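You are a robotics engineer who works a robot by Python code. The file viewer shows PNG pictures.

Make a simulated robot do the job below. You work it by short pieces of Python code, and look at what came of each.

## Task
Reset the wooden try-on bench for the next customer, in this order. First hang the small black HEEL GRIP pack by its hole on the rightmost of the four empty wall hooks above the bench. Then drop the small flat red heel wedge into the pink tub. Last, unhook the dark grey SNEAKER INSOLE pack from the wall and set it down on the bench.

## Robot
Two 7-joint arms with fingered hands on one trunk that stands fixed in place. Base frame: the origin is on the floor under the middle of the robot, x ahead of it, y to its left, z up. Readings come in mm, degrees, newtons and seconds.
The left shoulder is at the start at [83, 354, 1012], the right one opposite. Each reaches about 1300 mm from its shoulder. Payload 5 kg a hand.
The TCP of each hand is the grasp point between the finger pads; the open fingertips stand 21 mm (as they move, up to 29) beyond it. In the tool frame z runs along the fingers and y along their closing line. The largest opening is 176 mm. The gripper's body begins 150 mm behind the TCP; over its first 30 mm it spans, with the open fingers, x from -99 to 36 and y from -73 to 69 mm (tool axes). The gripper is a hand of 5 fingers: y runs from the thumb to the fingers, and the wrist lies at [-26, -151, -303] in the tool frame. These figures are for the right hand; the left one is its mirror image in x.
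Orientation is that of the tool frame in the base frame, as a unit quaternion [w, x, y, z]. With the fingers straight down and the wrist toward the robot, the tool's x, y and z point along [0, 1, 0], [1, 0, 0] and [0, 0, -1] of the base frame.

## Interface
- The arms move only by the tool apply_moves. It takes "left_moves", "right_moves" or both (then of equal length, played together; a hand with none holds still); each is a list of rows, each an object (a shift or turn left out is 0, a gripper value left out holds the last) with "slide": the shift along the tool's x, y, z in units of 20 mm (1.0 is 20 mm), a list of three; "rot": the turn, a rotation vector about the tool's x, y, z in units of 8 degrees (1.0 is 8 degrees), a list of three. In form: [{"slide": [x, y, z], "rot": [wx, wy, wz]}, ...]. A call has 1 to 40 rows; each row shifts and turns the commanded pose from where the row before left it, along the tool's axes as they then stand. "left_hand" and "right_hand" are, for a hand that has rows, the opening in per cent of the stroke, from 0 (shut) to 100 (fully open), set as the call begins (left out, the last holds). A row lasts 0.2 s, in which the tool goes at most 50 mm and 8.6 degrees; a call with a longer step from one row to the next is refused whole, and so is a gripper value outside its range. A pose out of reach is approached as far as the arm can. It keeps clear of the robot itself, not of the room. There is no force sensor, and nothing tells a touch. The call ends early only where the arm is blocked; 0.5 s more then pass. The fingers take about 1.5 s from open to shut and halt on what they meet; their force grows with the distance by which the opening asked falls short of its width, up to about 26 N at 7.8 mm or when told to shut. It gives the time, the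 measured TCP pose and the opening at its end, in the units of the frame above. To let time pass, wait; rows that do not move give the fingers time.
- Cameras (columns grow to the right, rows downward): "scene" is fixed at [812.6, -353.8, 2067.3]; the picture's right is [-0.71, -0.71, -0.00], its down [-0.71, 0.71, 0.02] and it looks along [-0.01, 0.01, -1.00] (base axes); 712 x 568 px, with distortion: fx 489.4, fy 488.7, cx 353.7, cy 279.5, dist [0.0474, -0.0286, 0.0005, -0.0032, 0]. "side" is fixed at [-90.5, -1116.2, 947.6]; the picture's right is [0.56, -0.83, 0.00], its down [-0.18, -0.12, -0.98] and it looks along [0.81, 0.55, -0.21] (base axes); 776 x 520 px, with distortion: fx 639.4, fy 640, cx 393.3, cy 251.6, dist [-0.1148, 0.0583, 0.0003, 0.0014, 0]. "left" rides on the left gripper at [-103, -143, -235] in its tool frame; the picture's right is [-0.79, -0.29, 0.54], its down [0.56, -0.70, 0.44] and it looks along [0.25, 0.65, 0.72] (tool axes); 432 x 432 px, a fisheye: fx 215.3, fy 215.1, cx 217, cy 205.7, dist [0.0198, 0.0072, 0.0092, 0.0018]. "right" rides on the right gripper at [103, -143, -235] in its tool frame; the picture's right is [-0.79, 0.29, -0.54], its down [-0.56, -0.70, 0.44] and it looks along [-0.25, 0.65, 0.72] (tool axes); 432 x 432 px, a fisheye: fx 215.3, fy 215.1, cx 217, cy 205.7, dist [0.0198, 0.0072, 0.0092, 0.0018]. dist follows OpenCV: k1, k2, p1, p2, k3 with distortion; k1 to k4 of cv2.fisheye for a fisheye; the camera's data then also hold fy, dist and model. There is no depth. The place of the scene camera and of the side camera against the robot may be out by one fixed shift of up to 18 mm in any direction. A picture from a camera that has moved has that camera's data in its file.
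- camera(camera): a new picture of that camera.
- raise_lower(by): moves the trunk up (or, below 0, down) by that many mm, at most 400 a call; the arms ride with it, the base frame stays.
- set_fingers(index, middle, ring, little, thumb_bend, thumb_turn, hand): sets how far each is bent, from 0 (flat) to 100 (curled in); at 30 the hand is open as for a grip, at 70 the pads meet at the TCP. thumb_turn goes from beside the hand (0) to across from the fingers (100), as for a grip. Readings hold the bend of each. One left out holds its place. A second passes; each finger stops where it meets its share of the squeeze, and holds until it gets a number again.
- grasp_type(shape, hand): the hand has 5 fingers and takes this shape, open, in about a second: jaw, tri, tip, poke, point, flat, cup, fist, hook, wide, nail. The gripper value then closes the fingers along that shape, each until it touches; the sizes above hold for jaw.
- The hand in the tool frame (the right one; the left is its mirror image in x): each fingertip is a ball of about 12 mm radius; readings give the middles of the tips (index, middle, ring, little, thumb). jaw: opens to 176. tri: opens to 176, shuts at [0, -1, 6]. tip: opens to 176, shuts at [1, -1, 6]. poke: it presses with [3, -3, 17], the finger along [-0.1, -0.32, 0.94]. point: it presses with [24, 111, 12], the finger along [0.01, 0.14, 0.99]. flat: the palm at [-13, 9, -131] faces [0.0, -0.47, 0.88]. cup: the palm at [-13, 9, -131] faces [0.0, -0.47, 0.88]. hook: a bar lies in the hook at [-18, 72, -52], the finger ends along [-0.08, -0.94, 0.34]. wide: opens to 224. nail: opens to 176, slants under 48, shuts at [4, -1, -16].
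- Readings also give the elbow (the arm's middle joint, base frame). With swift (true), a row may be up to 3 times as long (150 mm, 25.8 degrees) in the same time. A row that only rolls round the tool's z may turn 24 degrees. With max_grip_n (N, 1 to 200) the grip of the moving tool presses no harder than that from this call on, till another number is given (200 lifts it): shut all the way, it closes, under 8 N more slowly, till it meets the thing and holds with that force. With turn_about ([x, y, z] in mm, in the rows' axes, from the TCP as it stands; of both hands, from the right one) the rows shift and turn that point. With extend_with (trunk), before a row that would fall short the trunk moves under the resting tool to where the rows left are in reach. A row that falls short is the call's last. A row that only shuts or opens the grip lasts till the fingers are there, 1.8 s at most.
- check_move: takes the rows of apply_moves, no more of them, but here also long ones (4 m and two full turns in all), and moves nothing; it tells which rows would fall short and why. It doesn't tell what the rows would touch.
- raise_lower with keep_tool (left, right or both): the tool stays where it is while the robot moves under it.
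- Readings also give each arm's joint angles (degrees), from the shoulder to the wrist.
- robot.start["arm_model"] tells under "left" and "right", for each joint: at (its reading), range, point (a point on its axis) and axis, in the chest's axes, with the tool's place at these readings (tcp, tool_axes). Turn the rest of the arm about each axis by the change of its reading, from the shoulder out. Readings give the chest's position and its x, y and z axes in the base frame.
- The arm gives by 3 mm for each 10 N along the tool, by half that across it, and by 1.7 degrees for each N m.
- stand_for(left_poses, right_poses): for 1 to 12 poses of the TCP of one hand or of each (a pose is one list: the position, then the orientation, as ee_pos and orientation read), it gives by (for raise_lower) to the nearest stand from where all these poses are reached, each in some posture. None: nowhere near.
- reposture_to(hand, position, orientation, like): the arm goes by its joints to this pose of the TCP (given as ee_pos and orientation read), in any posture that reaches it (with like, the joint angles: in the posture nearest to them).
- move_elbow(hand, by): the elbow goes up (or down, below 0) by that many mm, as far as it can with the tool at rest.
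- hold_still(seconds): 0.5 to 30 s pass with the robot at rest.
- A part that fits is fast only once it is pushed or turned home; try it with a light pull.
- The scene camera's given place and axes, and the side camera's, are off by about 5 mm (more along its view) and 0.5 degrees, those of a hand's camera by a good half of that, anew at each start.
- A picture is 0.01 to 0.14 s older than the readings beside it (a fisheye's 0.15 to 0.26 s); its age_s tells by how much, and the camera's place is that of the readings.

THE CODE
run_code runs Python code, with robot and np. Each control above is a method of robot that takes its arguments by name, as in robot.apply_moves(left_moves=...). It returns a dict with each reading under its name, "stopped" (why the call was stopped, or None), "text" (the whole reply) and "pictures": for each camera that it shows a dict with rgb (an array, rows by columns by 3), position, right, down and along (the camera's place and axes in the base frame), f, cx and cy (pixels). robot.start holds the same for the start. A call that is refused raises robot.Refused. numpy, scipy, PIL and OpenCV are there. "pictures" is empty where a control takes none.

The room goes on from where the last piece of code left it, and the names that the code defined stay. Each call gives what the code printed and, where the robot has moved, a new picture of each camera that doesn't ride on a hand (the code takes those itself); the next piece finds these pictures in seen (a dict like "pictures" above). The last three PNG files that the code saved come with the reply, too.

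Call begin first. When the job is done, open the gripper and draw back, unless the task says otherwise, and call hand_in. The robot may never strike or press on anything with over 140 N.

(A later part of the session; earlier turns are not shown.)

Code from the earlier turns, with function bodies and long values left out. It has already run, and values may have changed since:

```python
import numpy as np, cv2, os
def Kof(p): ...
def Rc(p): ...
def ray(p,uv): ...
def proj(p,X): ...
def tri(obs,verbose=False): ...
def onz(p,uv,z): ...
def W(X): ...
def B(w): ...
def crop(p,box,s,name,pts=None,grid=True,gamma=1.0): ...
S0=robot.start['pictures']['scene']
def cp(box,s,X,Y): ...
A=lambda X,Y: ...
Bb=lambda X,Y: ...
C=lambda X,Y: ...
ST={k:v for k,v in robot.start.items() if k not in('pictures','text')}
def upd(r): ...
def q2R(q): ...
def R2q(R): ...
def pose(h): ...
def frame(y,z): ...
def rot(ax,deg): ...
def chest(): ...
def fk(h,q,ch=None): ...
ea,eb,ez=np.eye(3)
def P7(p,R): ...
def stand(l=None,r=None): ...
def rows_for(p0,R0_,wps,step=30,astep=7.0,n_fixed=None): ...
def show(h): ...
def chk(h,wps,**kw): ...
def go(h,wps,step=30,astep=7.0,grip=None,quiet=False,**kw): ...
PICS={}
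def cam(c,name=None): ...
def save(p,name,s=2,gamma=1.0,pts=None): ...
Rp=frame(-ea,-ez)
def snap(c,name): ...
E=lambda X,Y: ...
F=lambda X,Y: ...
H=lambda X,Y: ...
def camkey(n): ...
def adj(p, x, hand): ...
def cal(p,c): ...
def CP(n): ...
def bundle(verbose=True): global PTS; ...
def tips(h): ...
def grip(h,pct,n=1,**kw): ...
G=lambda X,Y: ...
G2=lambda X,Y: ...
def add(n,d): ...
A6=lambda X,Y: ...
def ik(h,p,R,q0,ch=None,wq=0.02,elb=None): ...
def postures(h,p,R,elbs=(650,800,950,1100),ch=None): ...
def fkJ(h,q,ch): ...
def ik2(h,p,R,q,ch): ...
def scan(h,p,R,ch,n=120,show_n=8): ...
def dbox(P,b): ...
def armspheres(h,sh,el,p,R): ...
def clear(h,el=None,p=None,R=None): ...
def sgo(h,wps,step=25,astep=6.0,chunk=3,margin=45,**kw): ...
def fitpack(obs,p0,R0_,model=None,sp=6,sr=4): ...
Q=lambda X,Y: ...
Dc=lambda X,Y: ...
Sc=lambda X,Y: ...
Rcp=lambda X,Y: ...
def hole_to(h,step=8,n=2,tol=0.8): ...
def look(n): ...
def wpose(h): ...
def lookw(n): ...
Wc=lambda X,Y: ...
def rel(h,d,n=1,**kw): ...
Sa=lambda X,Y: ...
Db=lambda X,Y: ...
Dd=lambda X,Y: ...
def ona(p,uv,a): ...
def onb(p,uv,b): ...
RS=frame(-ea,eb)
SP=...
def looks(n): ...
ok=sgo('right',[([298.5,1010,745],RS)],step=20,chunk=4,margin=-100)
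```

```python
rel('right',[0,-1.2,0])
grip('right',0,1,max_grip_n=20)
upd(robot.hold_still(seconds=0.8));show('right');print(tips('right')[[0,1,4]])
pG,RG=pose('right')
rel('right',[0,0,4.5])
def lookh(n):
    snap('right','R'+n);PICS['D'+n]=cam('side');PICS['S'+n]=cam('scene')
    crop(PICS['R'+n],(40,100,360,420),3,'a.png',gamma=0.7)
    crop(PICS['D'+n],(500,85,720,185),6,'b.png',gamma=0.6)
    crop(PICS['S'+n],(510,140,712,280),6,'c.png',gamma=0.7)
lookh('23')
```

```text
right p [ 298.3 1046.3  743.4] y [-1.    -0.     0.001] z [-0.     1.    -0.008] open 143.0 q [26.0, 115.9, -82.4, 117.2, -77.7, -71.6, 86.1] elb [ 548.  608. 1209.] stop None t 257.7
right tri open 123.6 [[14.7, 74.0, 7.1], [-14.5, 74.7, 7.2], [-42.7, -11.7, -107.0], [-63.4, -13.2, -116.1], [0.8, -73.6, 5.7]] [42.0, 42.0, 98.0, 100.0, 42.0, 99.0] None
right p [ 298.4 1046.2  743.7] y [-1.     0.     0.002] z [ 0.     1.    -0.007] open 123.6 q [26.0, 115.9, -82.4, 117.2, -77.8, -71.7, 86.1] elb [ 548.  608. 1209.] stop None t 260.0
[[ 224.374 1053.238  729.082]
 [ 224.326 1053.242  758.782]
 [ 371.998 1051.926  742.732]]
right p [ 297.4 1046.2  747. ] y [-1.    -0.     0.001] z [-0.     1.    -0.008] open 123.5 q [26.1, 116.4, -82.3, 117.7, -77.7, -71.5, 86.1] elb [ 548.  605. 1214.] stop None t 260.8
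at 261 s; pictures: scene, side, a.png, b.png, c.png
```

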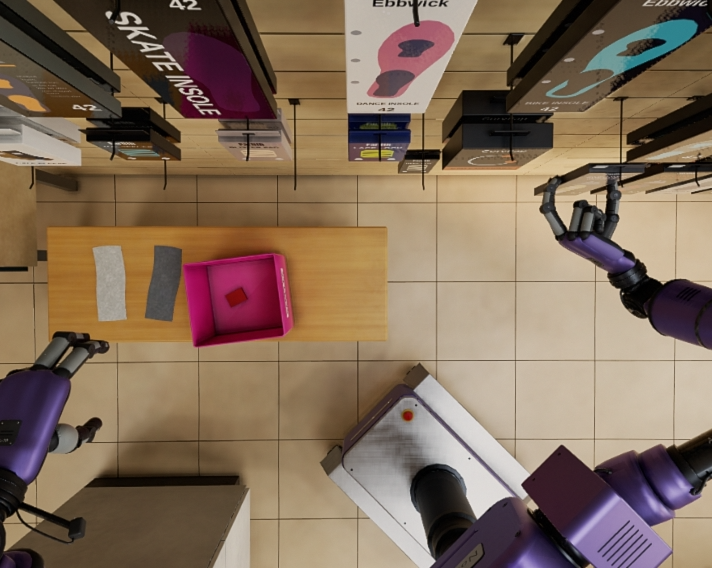

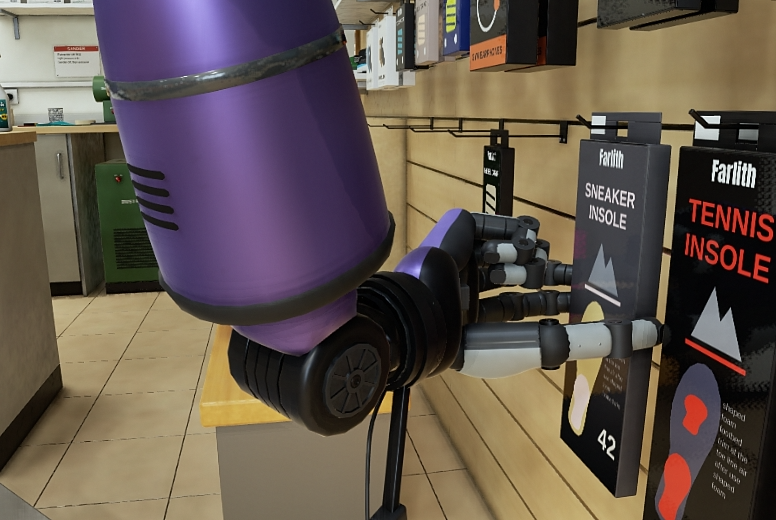

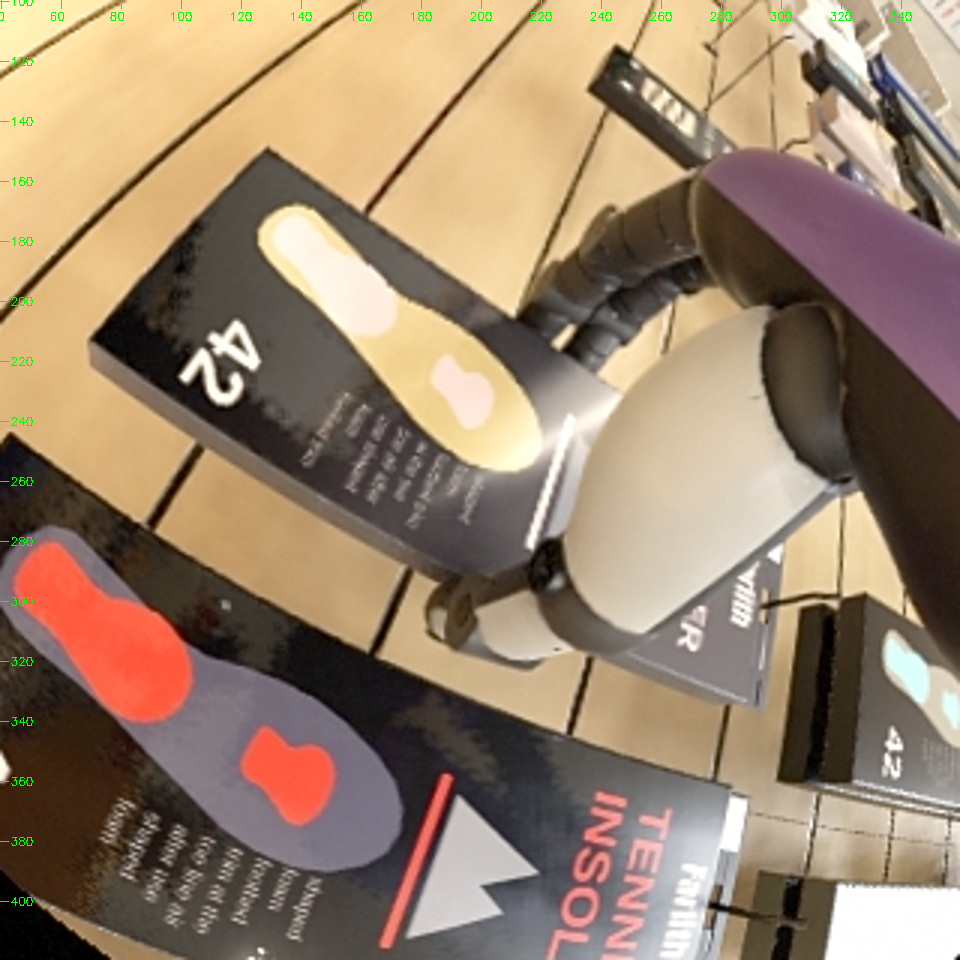

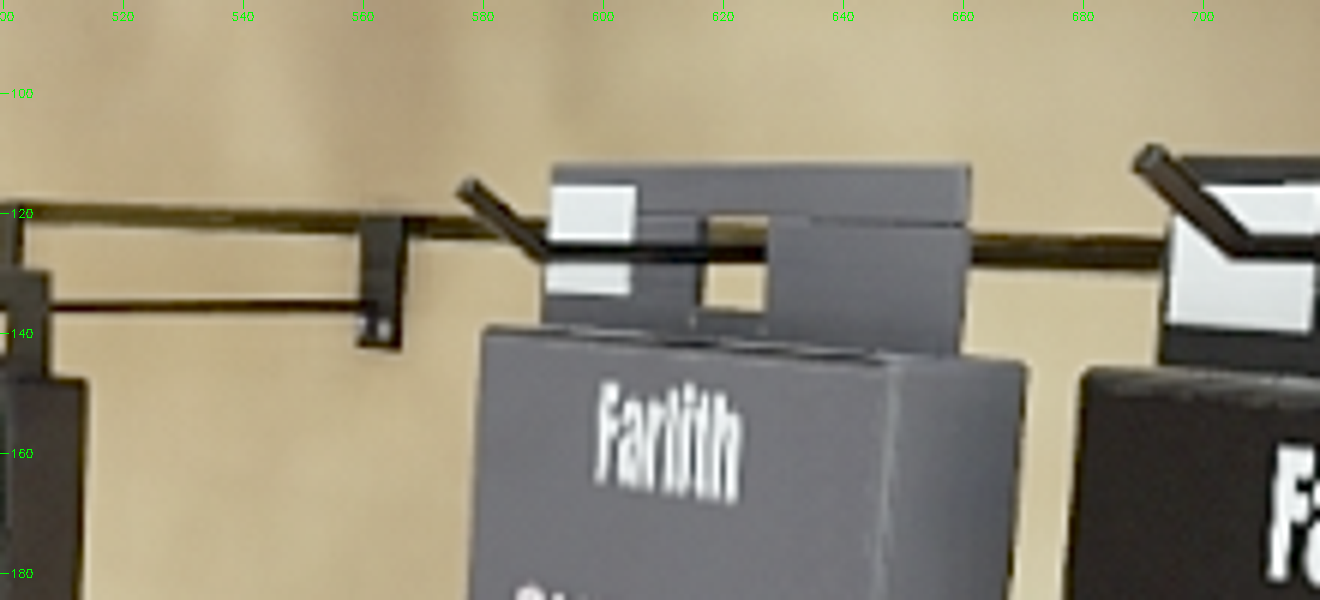

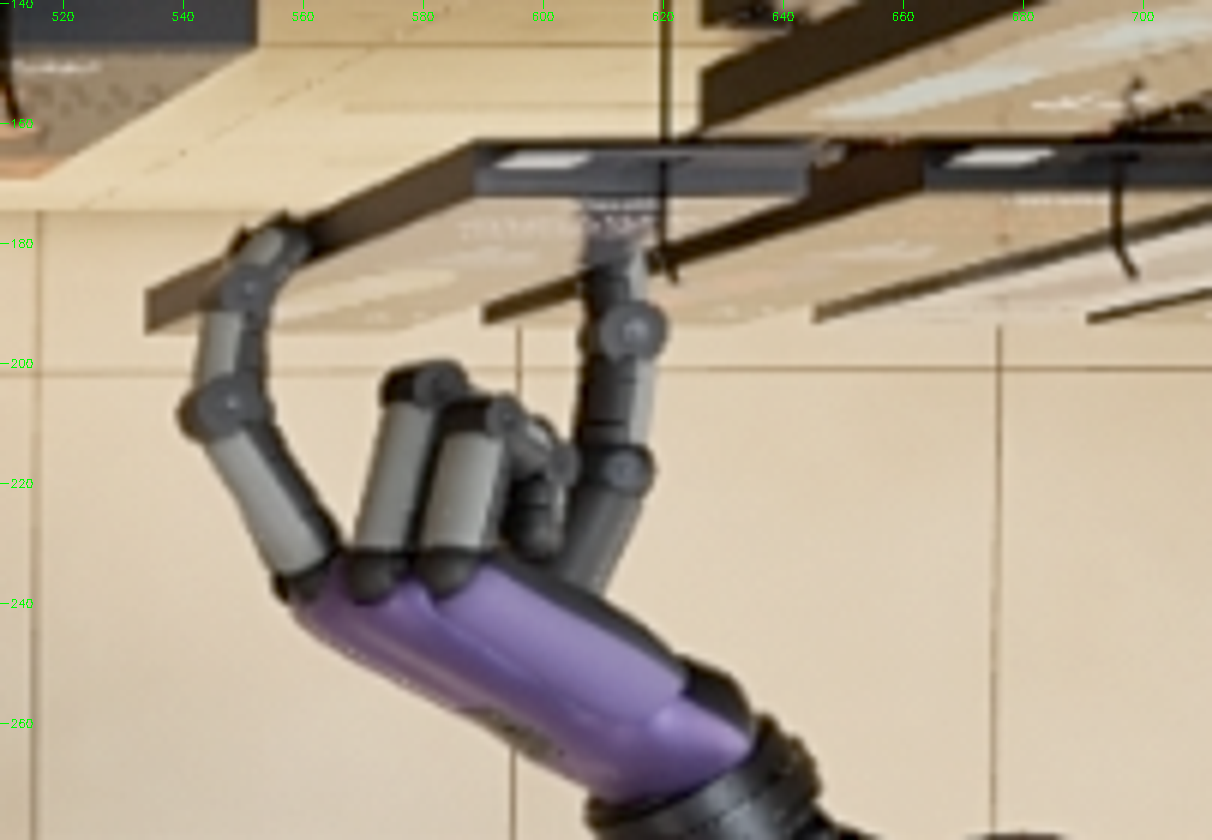

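```python
rel('right',[0.6,-31,1.8],5)
lookh('24')
```

```text
right p [ 298.9 1012.9  750.7] y [-1.    -0.     0.001] z [-0.     1.    -0.008] open 123.5 q [25.8, 117.6, -84.8, 121.0, -78.3, -74.4, 84.4] elb [ 546.  603. 1223.] stop None t 262.7
at 263 s; pictures: scene, side, a.png, b.png, c.png
```

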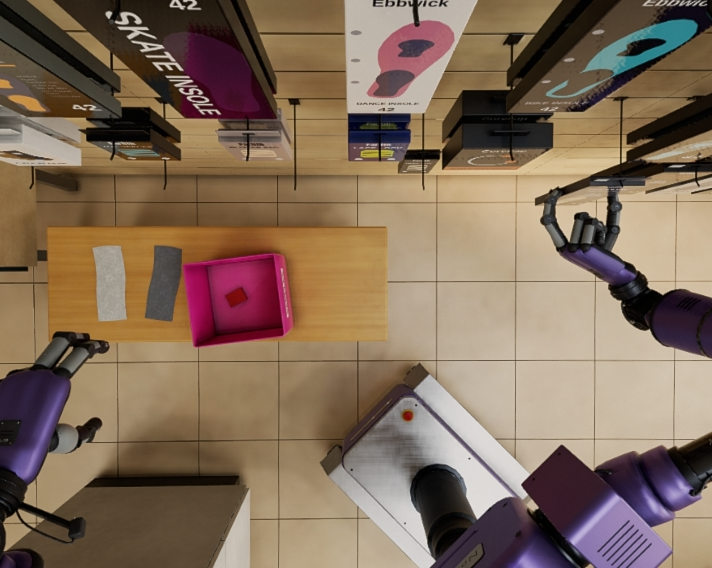

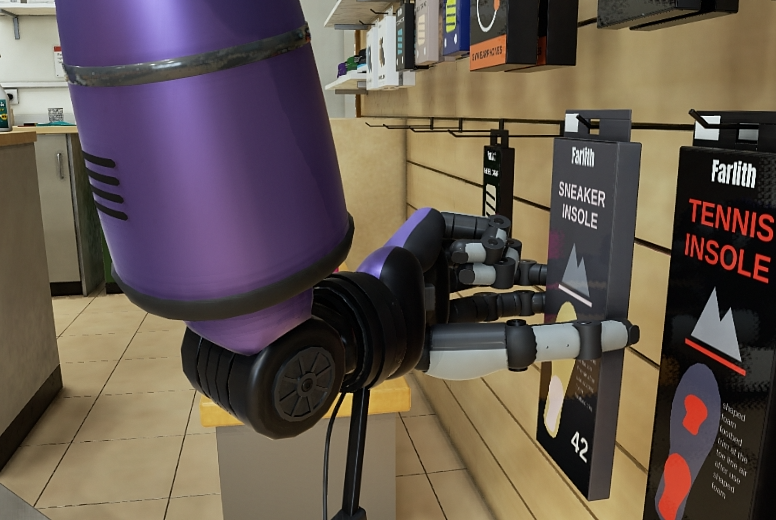

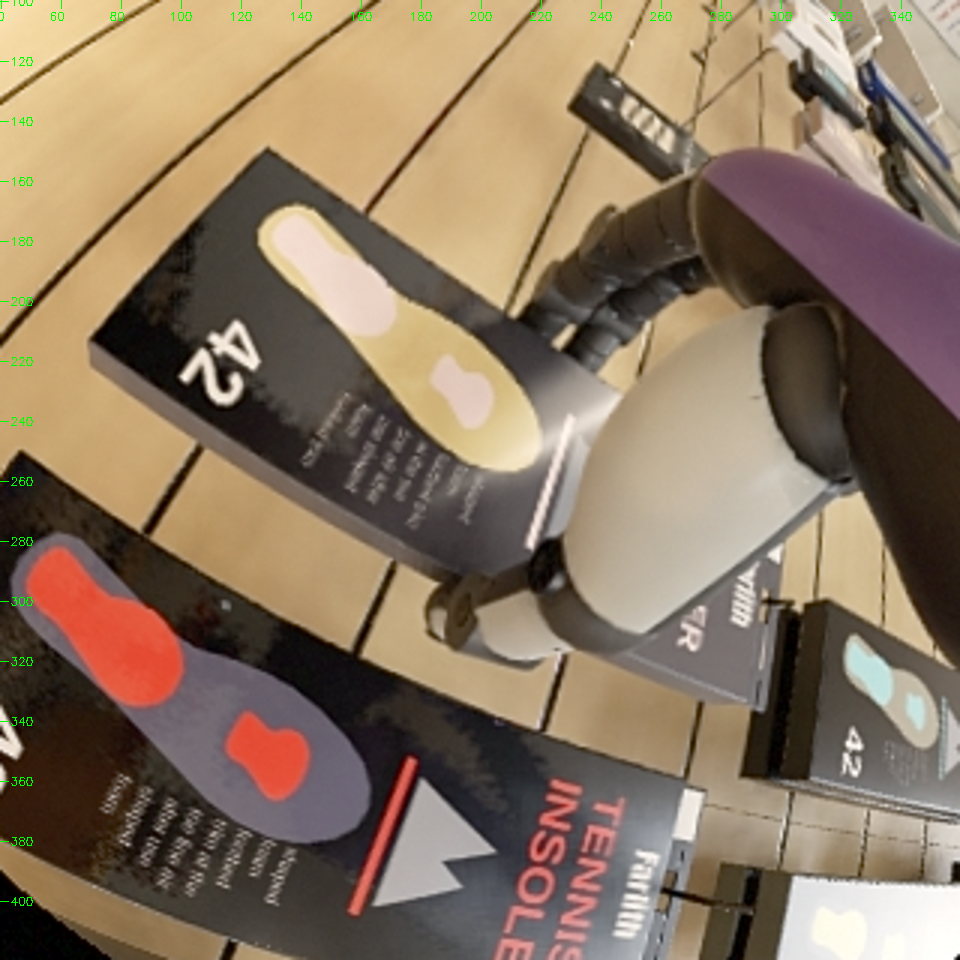

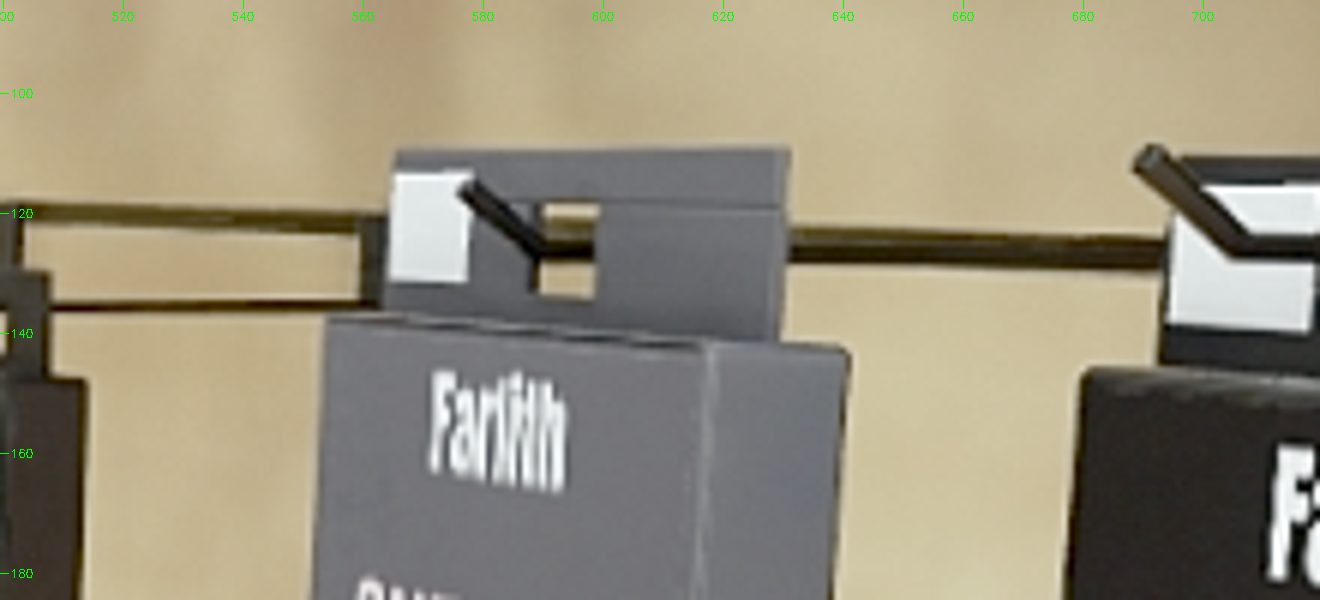

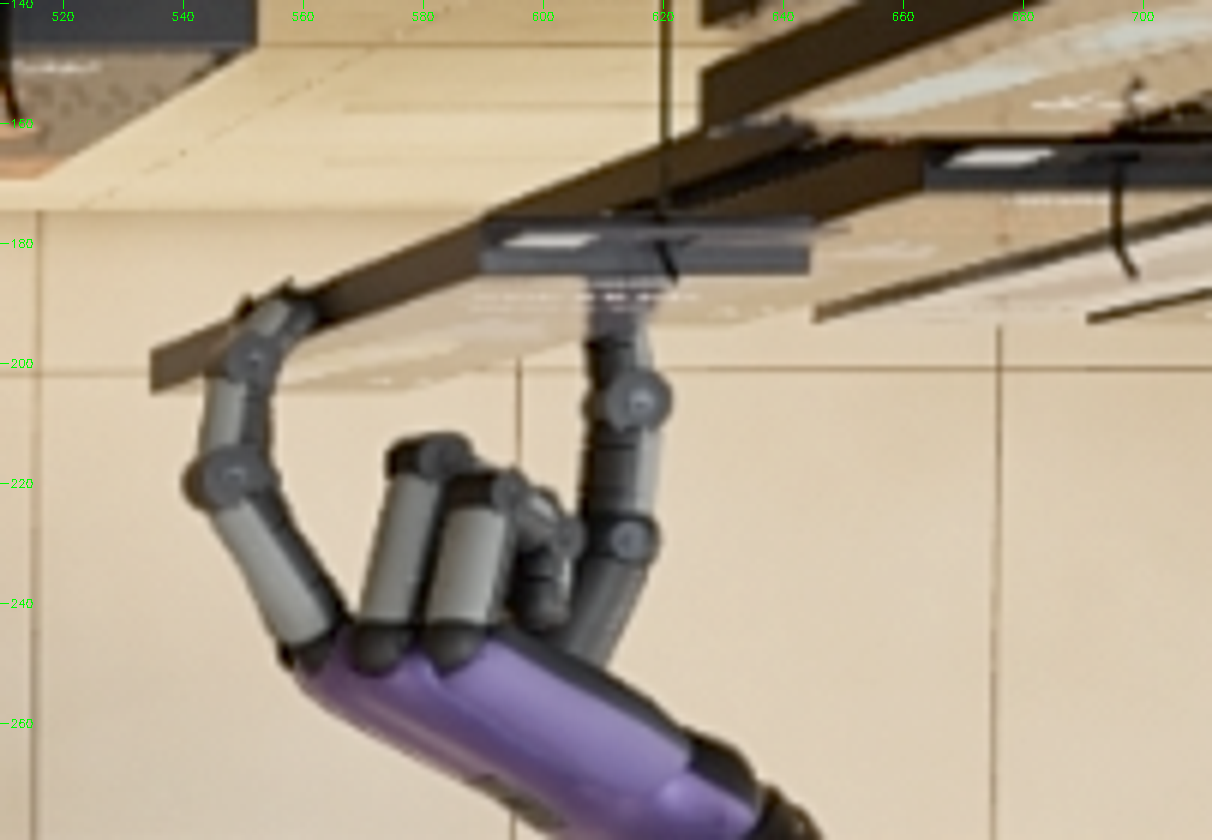

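```python
rel('right',[0,-7,4],2)
rel('right',[0,-8,5.3],2)
d1=cam('side')
rel('right',[0,-12,1],3)
rel('right',[0,-50,0],4)
lookh('25');crop(d1,(500,85,720,185),6,'c.png',gamma=0.6)
```

```text
right p [ 298.3 1007.8  753.2] y [-1.     0.     0.001] z [ 0.     1.    -0.009] open 123.5 q [25.8, 118.2, -85.2, 122.0, -78.3, -74.7, 84.1] elb [ 546.  601. 1232.] stop None t 264.0
right p [ 298.8 1000.3  759.3] y [-1.     0.     0.001] z [ 0.     1.    -0.009] open 123.5 q [25.8, 119.1, -85.7, 123.3, -78.4, -75.3, 83.8] elb [ 546.  598. 1238.] stop None t 264.8
right p [298.8 987.  760.5] y [-1.    -0.     0.001] z [-0.     1.    -0.008] open 123.5 q [25.7, 119.5, -86.7, 124.6, -78.9, -76.4, 83.2] elb [ 543.  596. 1241.] stop None t 265.7
right p [297.8 938.5 759.4] y [-1.     0.     0.001] z [ 0.     1.    -0.009] open 123.5 q [25.1, 120.2, -90.9, 129.4, -80.7, -81.0, 79.7] elb [ 543.  592. 1243.] stop None t 267.0
at 267 s; pictures: scene, side, a.png, b.png, c.png
```

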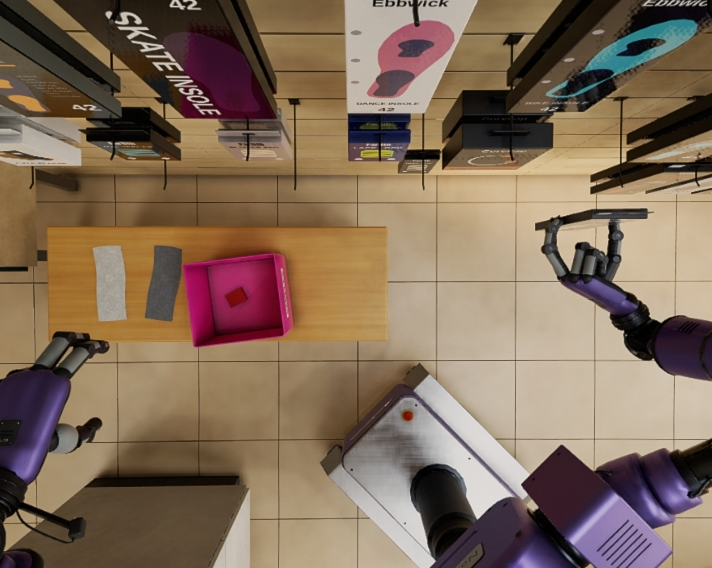

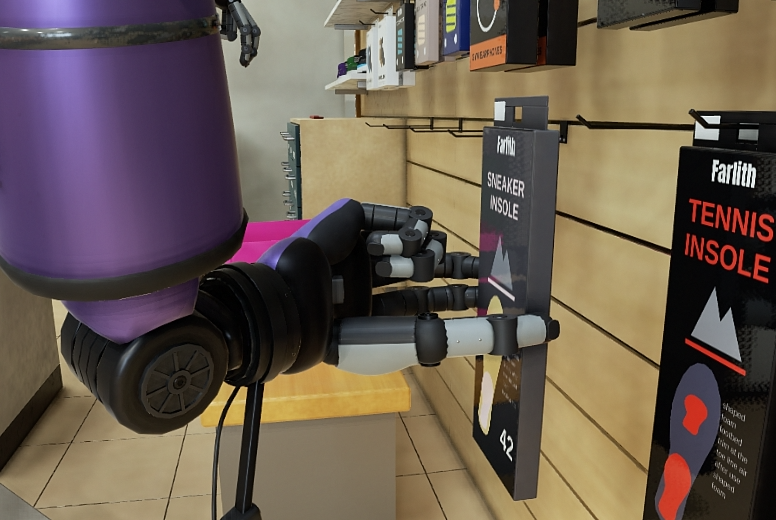

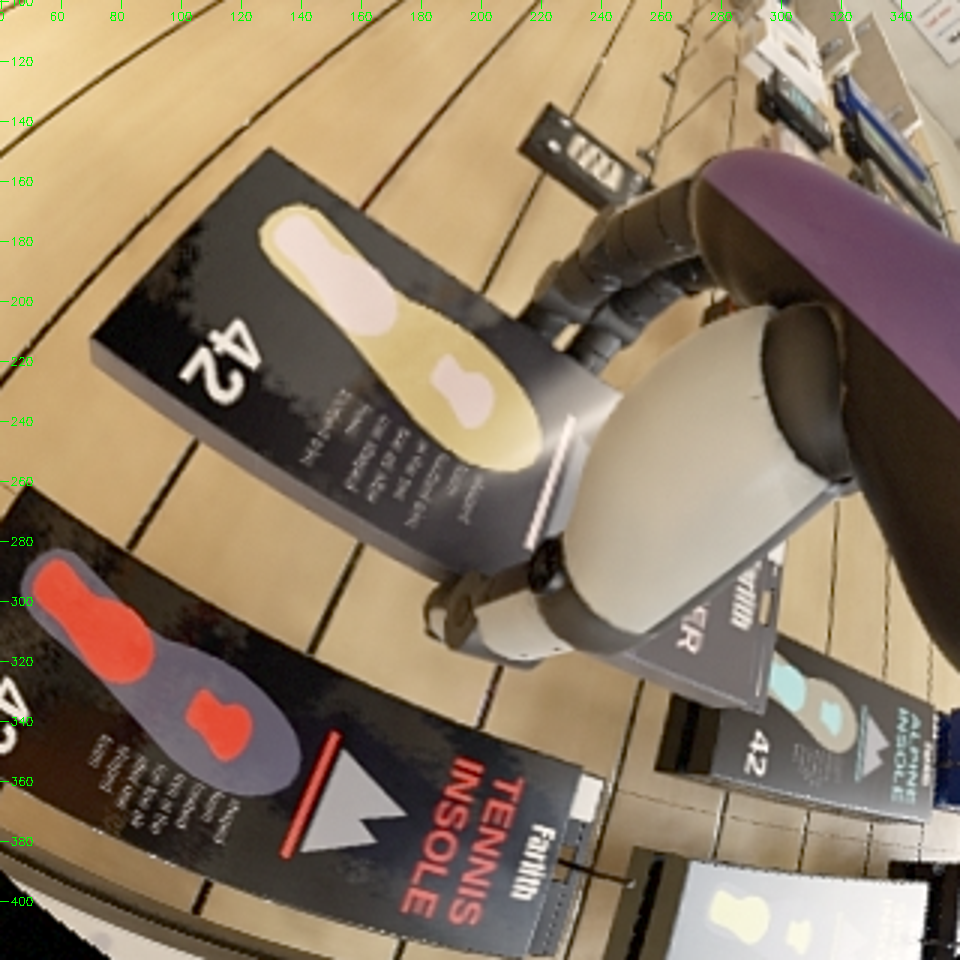

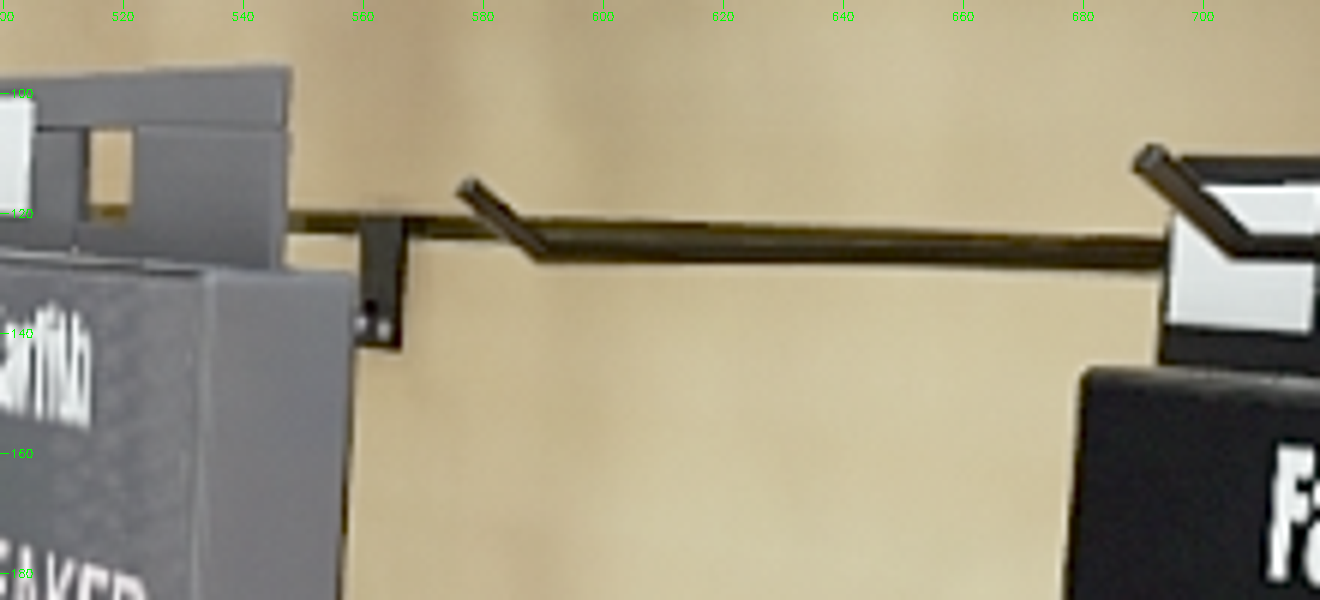

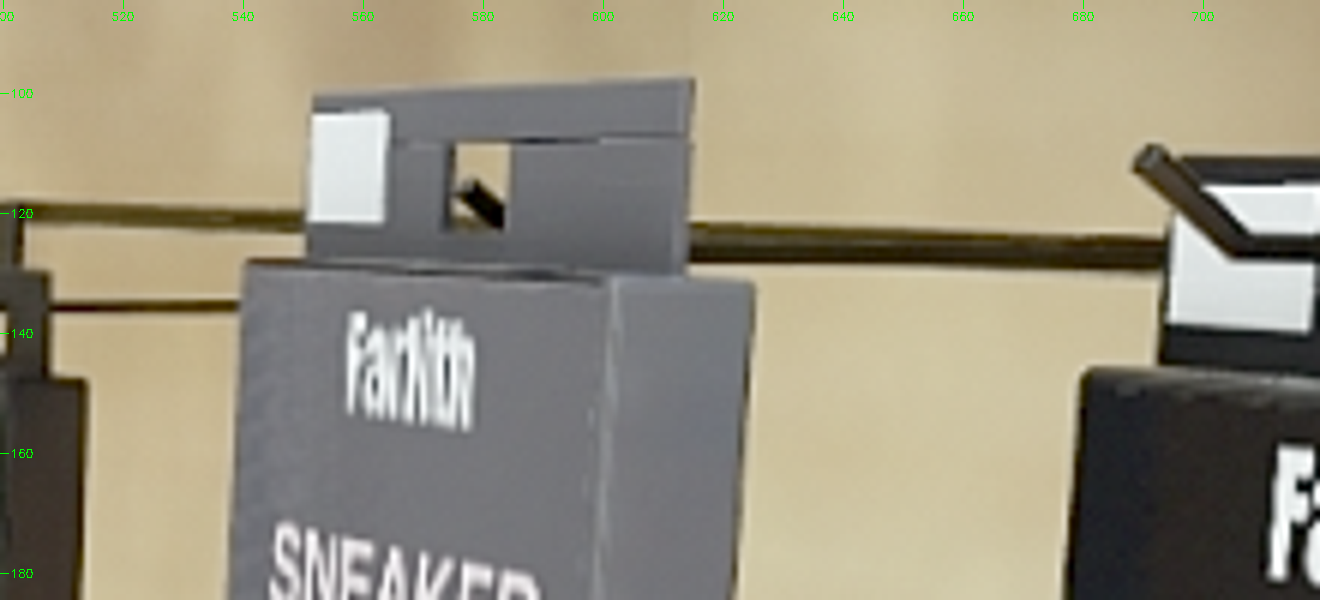

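```python
crop(PICS['S25'],(280,215,400,350),7,'c.png')
print([W(onz(CP('S25'),uv,450.7)).round(1) for uv in((387,227),(387,340.5),(330,226.8),(330,340.5))])
Rpl=Rp@(RG.T@RS).T
ok=sgo('right',[([250,900,740],RS),([-100,875,715],RS)],step=22,chunk=4)
print(ST['right_opening'])
ok=ok and sgo('right',[([-345,765,620],Rpl)],step=20,astep=5,chunk=4)
print(ST['right_opening'])
R26=snap('right','R26');save(R26,'a.png',gamma=0.7)
```

```text
[array([-201.6,  955.7,  450.7]), array([-202.6,  580.8,  450.7]), array([-388.9,  957.1,  450.7]), array([-391. ,  581.8,  450.7])]
right p [-100.6  873.4  713.3] y [-1.     0.01  -0.008] z [0.01  1.    0.003] open 123.6 q [37.5, 75.0, -67.5, 138.9, -47.1, -75.6, 15.1] elb [473. 700. 887.] stop None t 273.6
  err [-0.6 -1.6 -1.7] [ 0.59 -0.19 -0.45] near {}
123.6
right p [-344.4  763.3  619.9] y [-1.    -0.01  -0.003] z [ 0.003 -0.007 -1.   ] open 123.2 q [64.6, 51.8, -50.8, 108.9, 69.1, -65.8, 1.2] elb [267. 762. 841.] stop None t 279.9
  err [ 0.6 -1.7 -0.1] [ 0.17  0.03 -0.69] near {'tub': 126, 'insoles': 150, 'hook4': 149}
123.2
at 280 s; pictures: scene, side, c.png, a.png
```

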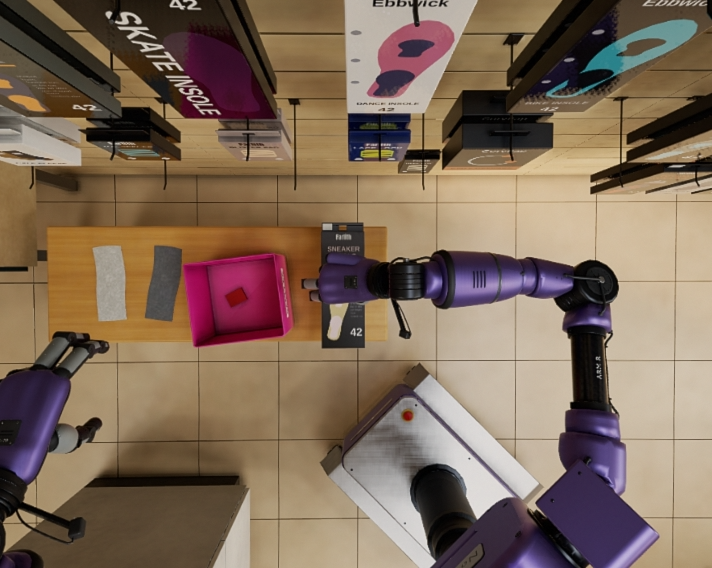

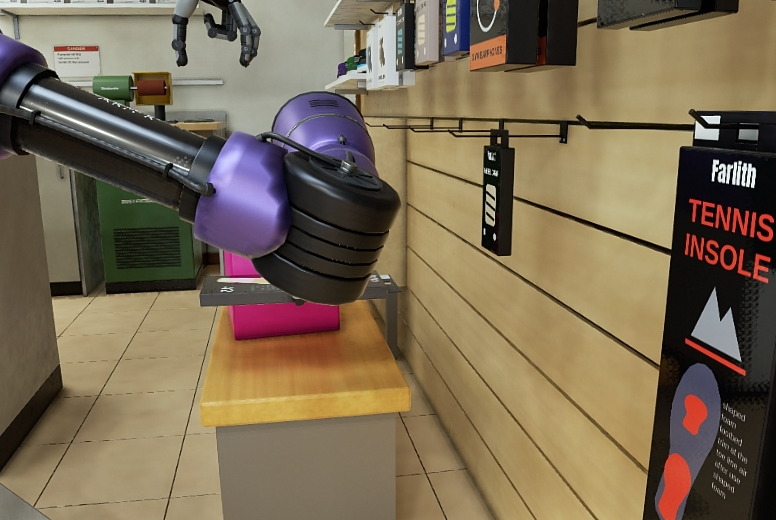

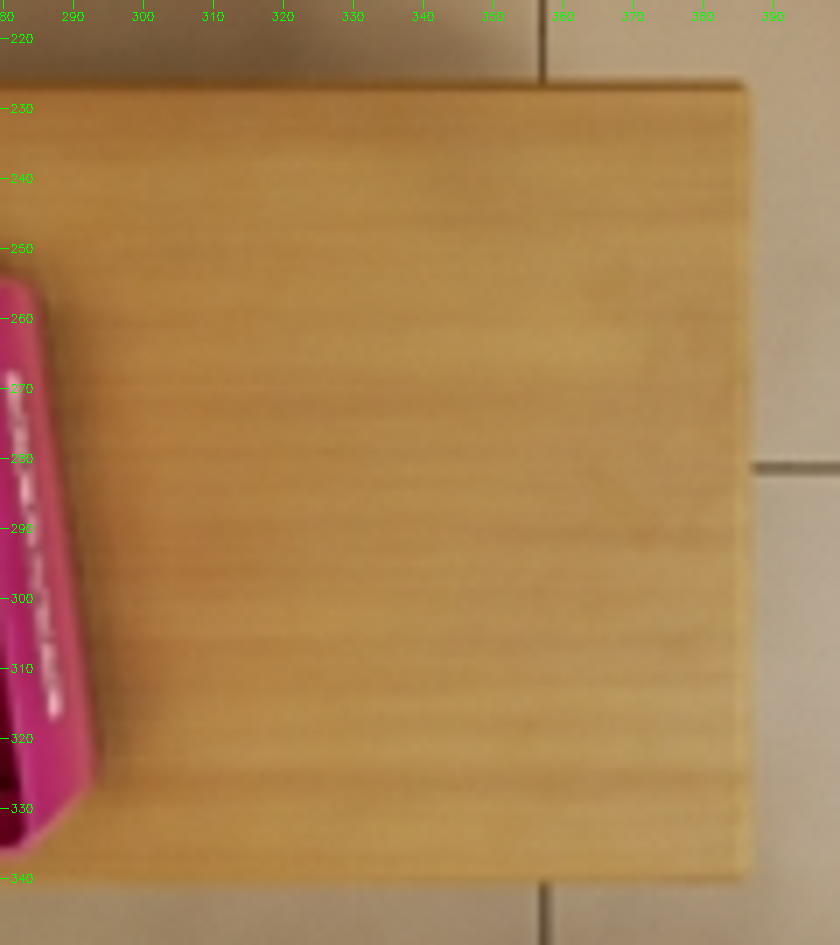

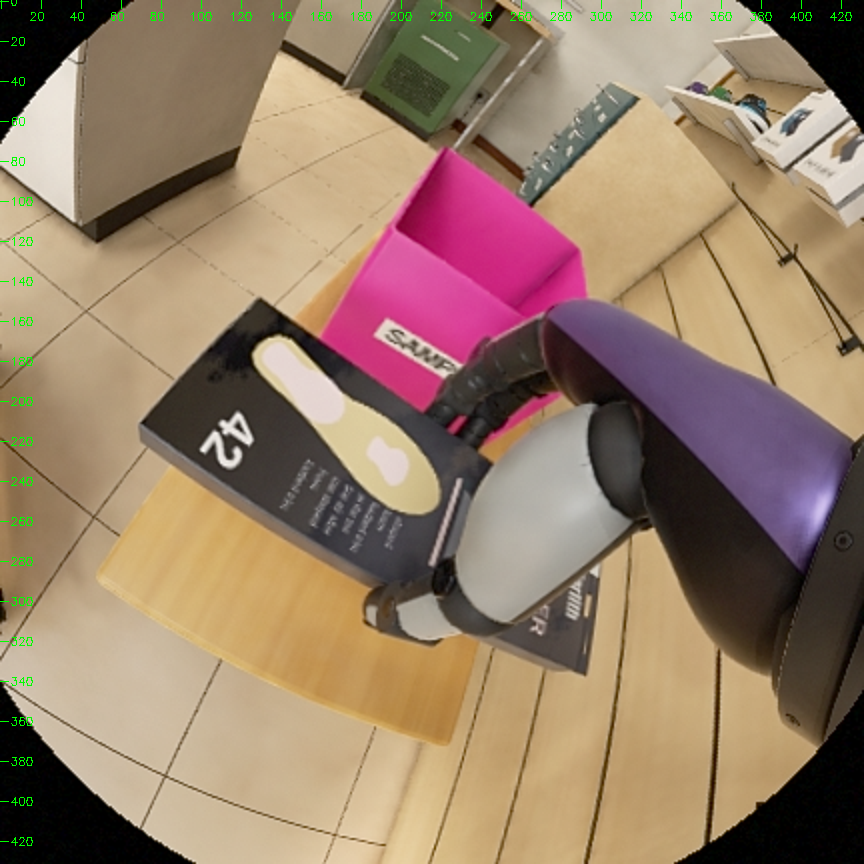

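```python
ok=sgo('right',[([-348,762,495],Rpl)],step=18,chunk=4,margin=-100)
go('right',([-348,762,478],Rpl),step=6)
go('right',([-348,762,471],Rpl),step=3)
print(tips('right')[[0,1,4]])
PICS['D27']=cam('side');crop(PICS['D27'],(190,310,430,430),5,'b.png',gamma=0.7)
R27=cam('right','R27');save(R27,'a.png',gamma=0.7)
```

```text
right p [-348.3  762.   495.8] y [-1.     0.007 -0.004] z [ 0.004 -0.009 -1.   ] open 123.1 q [57.2, 49.6, -54.3, 103.8, 62.5, -56.6, -0.7] elb [273. 740. 796.] stop None t 282.9
  err [-0.3 -0.   0.8] [0.22 0.14 0.29] near {'bench': 125, 'tub': 96}
right p [-347.3  764.3  479.1] y [-1.     0.007 -0.004] z [ 0.004 -0.009 -1.   ] open 123.1 q [56.1, 49.3, -54.6, 102.8, 62.0, -55.3, -1.4] elb [271. 737. 787.] stop None t 284.0
  err [0.7 2.3 1.1] [0.22 0.14 0.29]
right p [-349.   761.6  471.4] y [-1.    -0.001  0.006] z [-0.006 -0.    -1.   ] open 123.9 q [55.4, 49.2, -54.7, 102.8, 61.3, -54.1, -2.1] elb [271. 735. 788.] stop None t 285.1
  err [-1.  -0.4  0.4] [-0.36 -0.37 -0.18]
[[-423.551  747.05   464.877]
 [-423.795  776.249  464.165]
 [-274.267  761.053  464.828]]
at 285 s; pictures: scene, side, b.png, a.png
```

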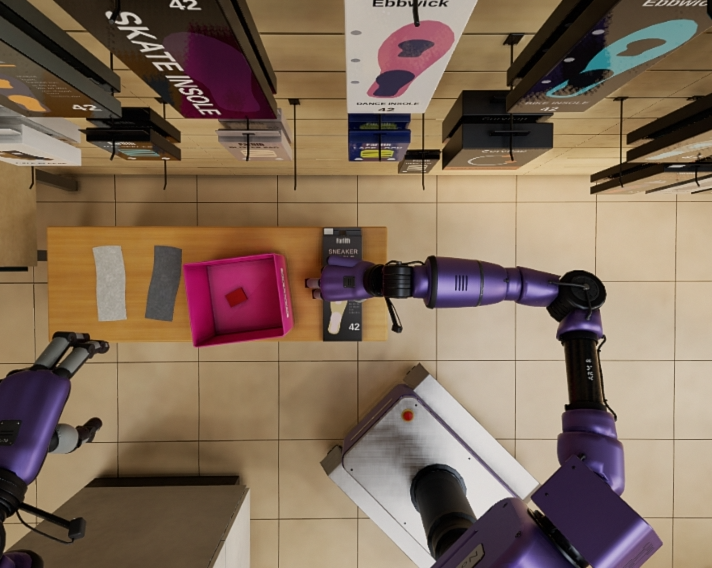

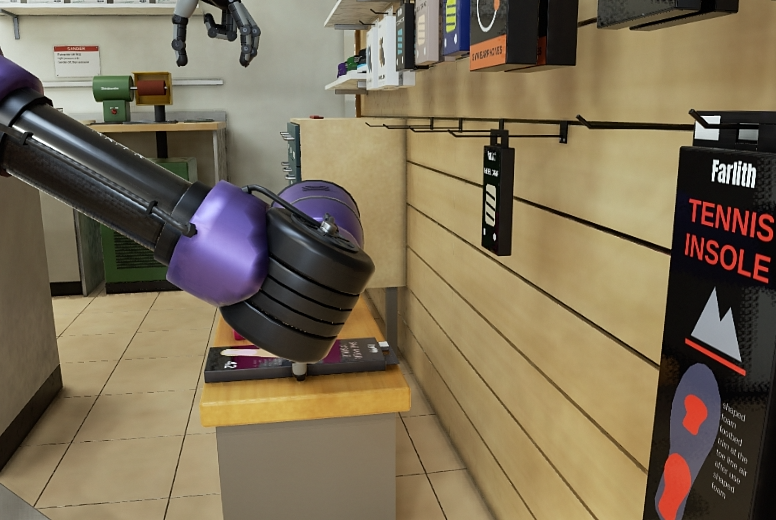

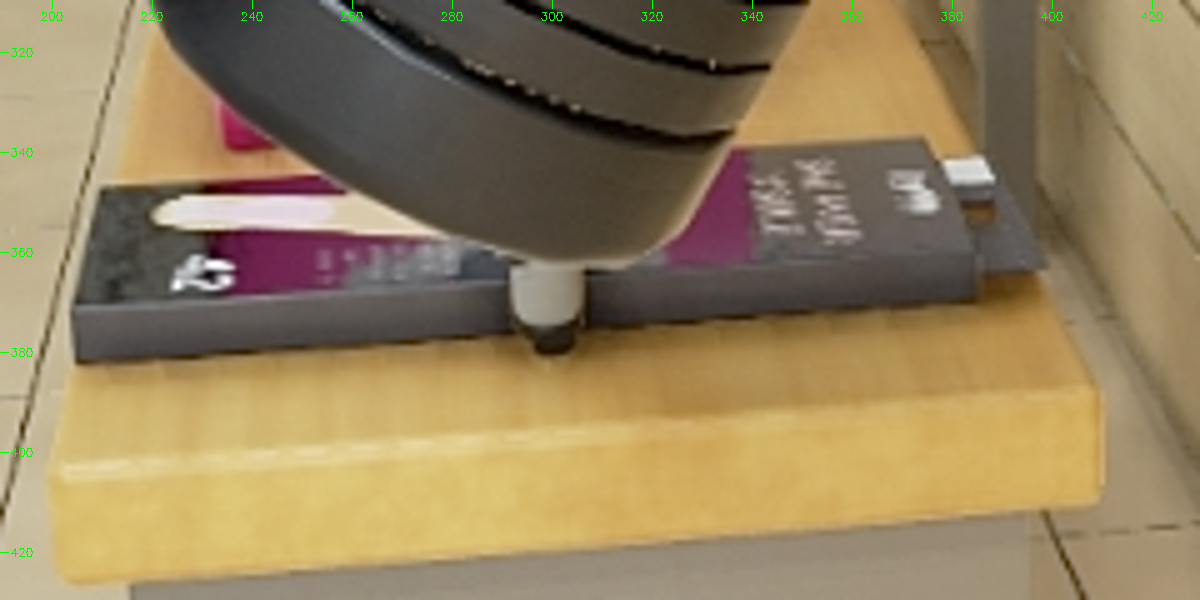

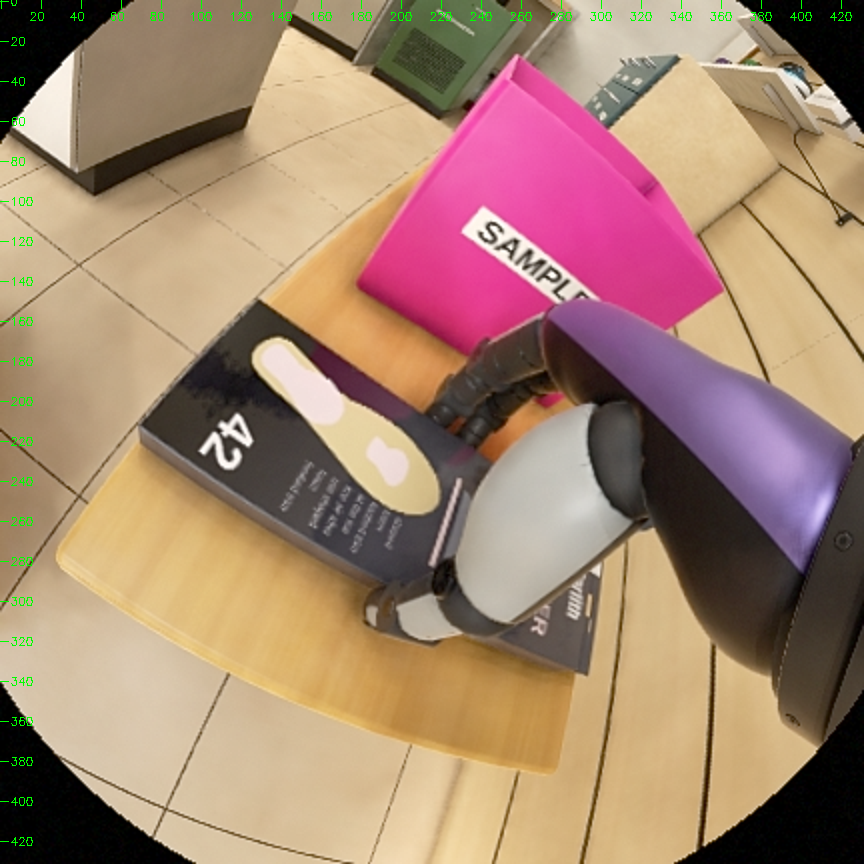

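```python
rel('right',[0,0,4]);rel('right',[0,6,0]);rel('right',[0,0,-4.5],2)
grip('right',76,2);grip('right',86,2)
upd(robot.hold_still(seconds=0.7))
p,R=pose('right')
ok=sgo('right',[(p+[0,0,60],R)],step=15,chunk=4,margin=-100)
ok=ok and sgo('right',[([-300,750,700],Rp),([-40,720,820],Rp)],chunk=4)
grip('right',100,2);grip('left',100,2)
upd(robot.hold_still(seconds=3))
Sf=cam('scene');Df=cam('side')
crop(Sf,(30,130,470,360),3,'a.png');crop(S0,(30,130,470,360),3,'b.png')
crop(Df,(430,100,776,280),4,'c.png',gamma=0.7)
```

```text
right p [-347.5  761.5  473. ] y [-1.    -0.001  0.004] z [-0.004 -0.002 -1.   ] open 123.9 q [55.6, 49.2, -54.7, 102.9, 61.5, -54.6, -1.9] elb [273. 737. 789.] stop None t 285.7
right p [-348.9  766.2  473.2] y [-1.    -0.004  0.003] z [-0.003 -0.003 -1.   ] open 123.9 q [55.9, 49.2, -54.5, 102.1, 62.3, -54.6, -2.9] elb [267. 735. 785.] stop None t 286.4
right p [-347.   768.3  471.3] y [-1.    -0.001  0.006] z [-0.006 -0.    -1.   ] open 121.7 q [55.5, 49.1, -54.5, 102.0, 61.9, -54.1, -2.9] elb [272. 736. 786.] stop None t 287.0
right tri open 133.7 [[15.1, 79.8, 7.1], [-14.4, 80.3, 7.2], [-43.1, -12.1, -97.6], [-63.0, -14.2, -109.2], [-0.6, -81.8, 4.6]] [40.0, 40.0, 95.0, 96.0, 39.0, 99.0] None
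right tri open 152.5 [[14.9, 88.2, 7.2], [-15.6, 90.7, 6.9], [-43.6, -12.3, -97.7], [-63.6, -14.5, -107.8], [-0.1, -89.6, 5.3]] [36.0, 34.0, 95.0, 96.0, 36.0, 98.0] None
right p [-348.7  767.   531. ] y [-1.     0.    -0.001] z [ 0.001 -0.002 -1.   ] open 150.1 q [59.2, 50.4, -53.6, 105.0, 64.4, -58.5, -0.9] elb [270. 747. 808.] stop None t 292.5
  err [-0.6  0.   1.2] [0.51 0.04 0.21] near {'tub': 97}
right p [-39.1 723.4 817.9] y [-1.    -0.001  0.003] z [-0.003 -0.003 -1.   ] open 150.2 q [61.4, 102.0, -38.7, 133.5, 109.4, -54.3, -12.0] elb [ 571.  627. 1107.] stop None t 299.6
  err [ 0.9  3.4 -2.1] [-0.17  0.19 -0.08] near {}
right tri open 174.9 [[15.5, 92.2, 7.6], [-14.6, 99.7, 7.0], [-43.6, -12.3, -97.7], [-63.6, -14.5, -107.8], [0.5, -102.7, 3.9]] [32.0, 30.0, 95.0, 96.0, 30.0, 97.0] None
left tri open 168.6 [[-15.1, 99.9, 5.8], [15.2, 100.4, 7.2], [43.6, -13.3, -96.8], [63.2, -13.4, -108.0], [-0.4, -101.2, 3.0]] [30.0, 30.0, 95.0, 96.0, 34.0, 97.0] None
at 310 s; pictures: scene, side, a.png, b.png, c.png
```

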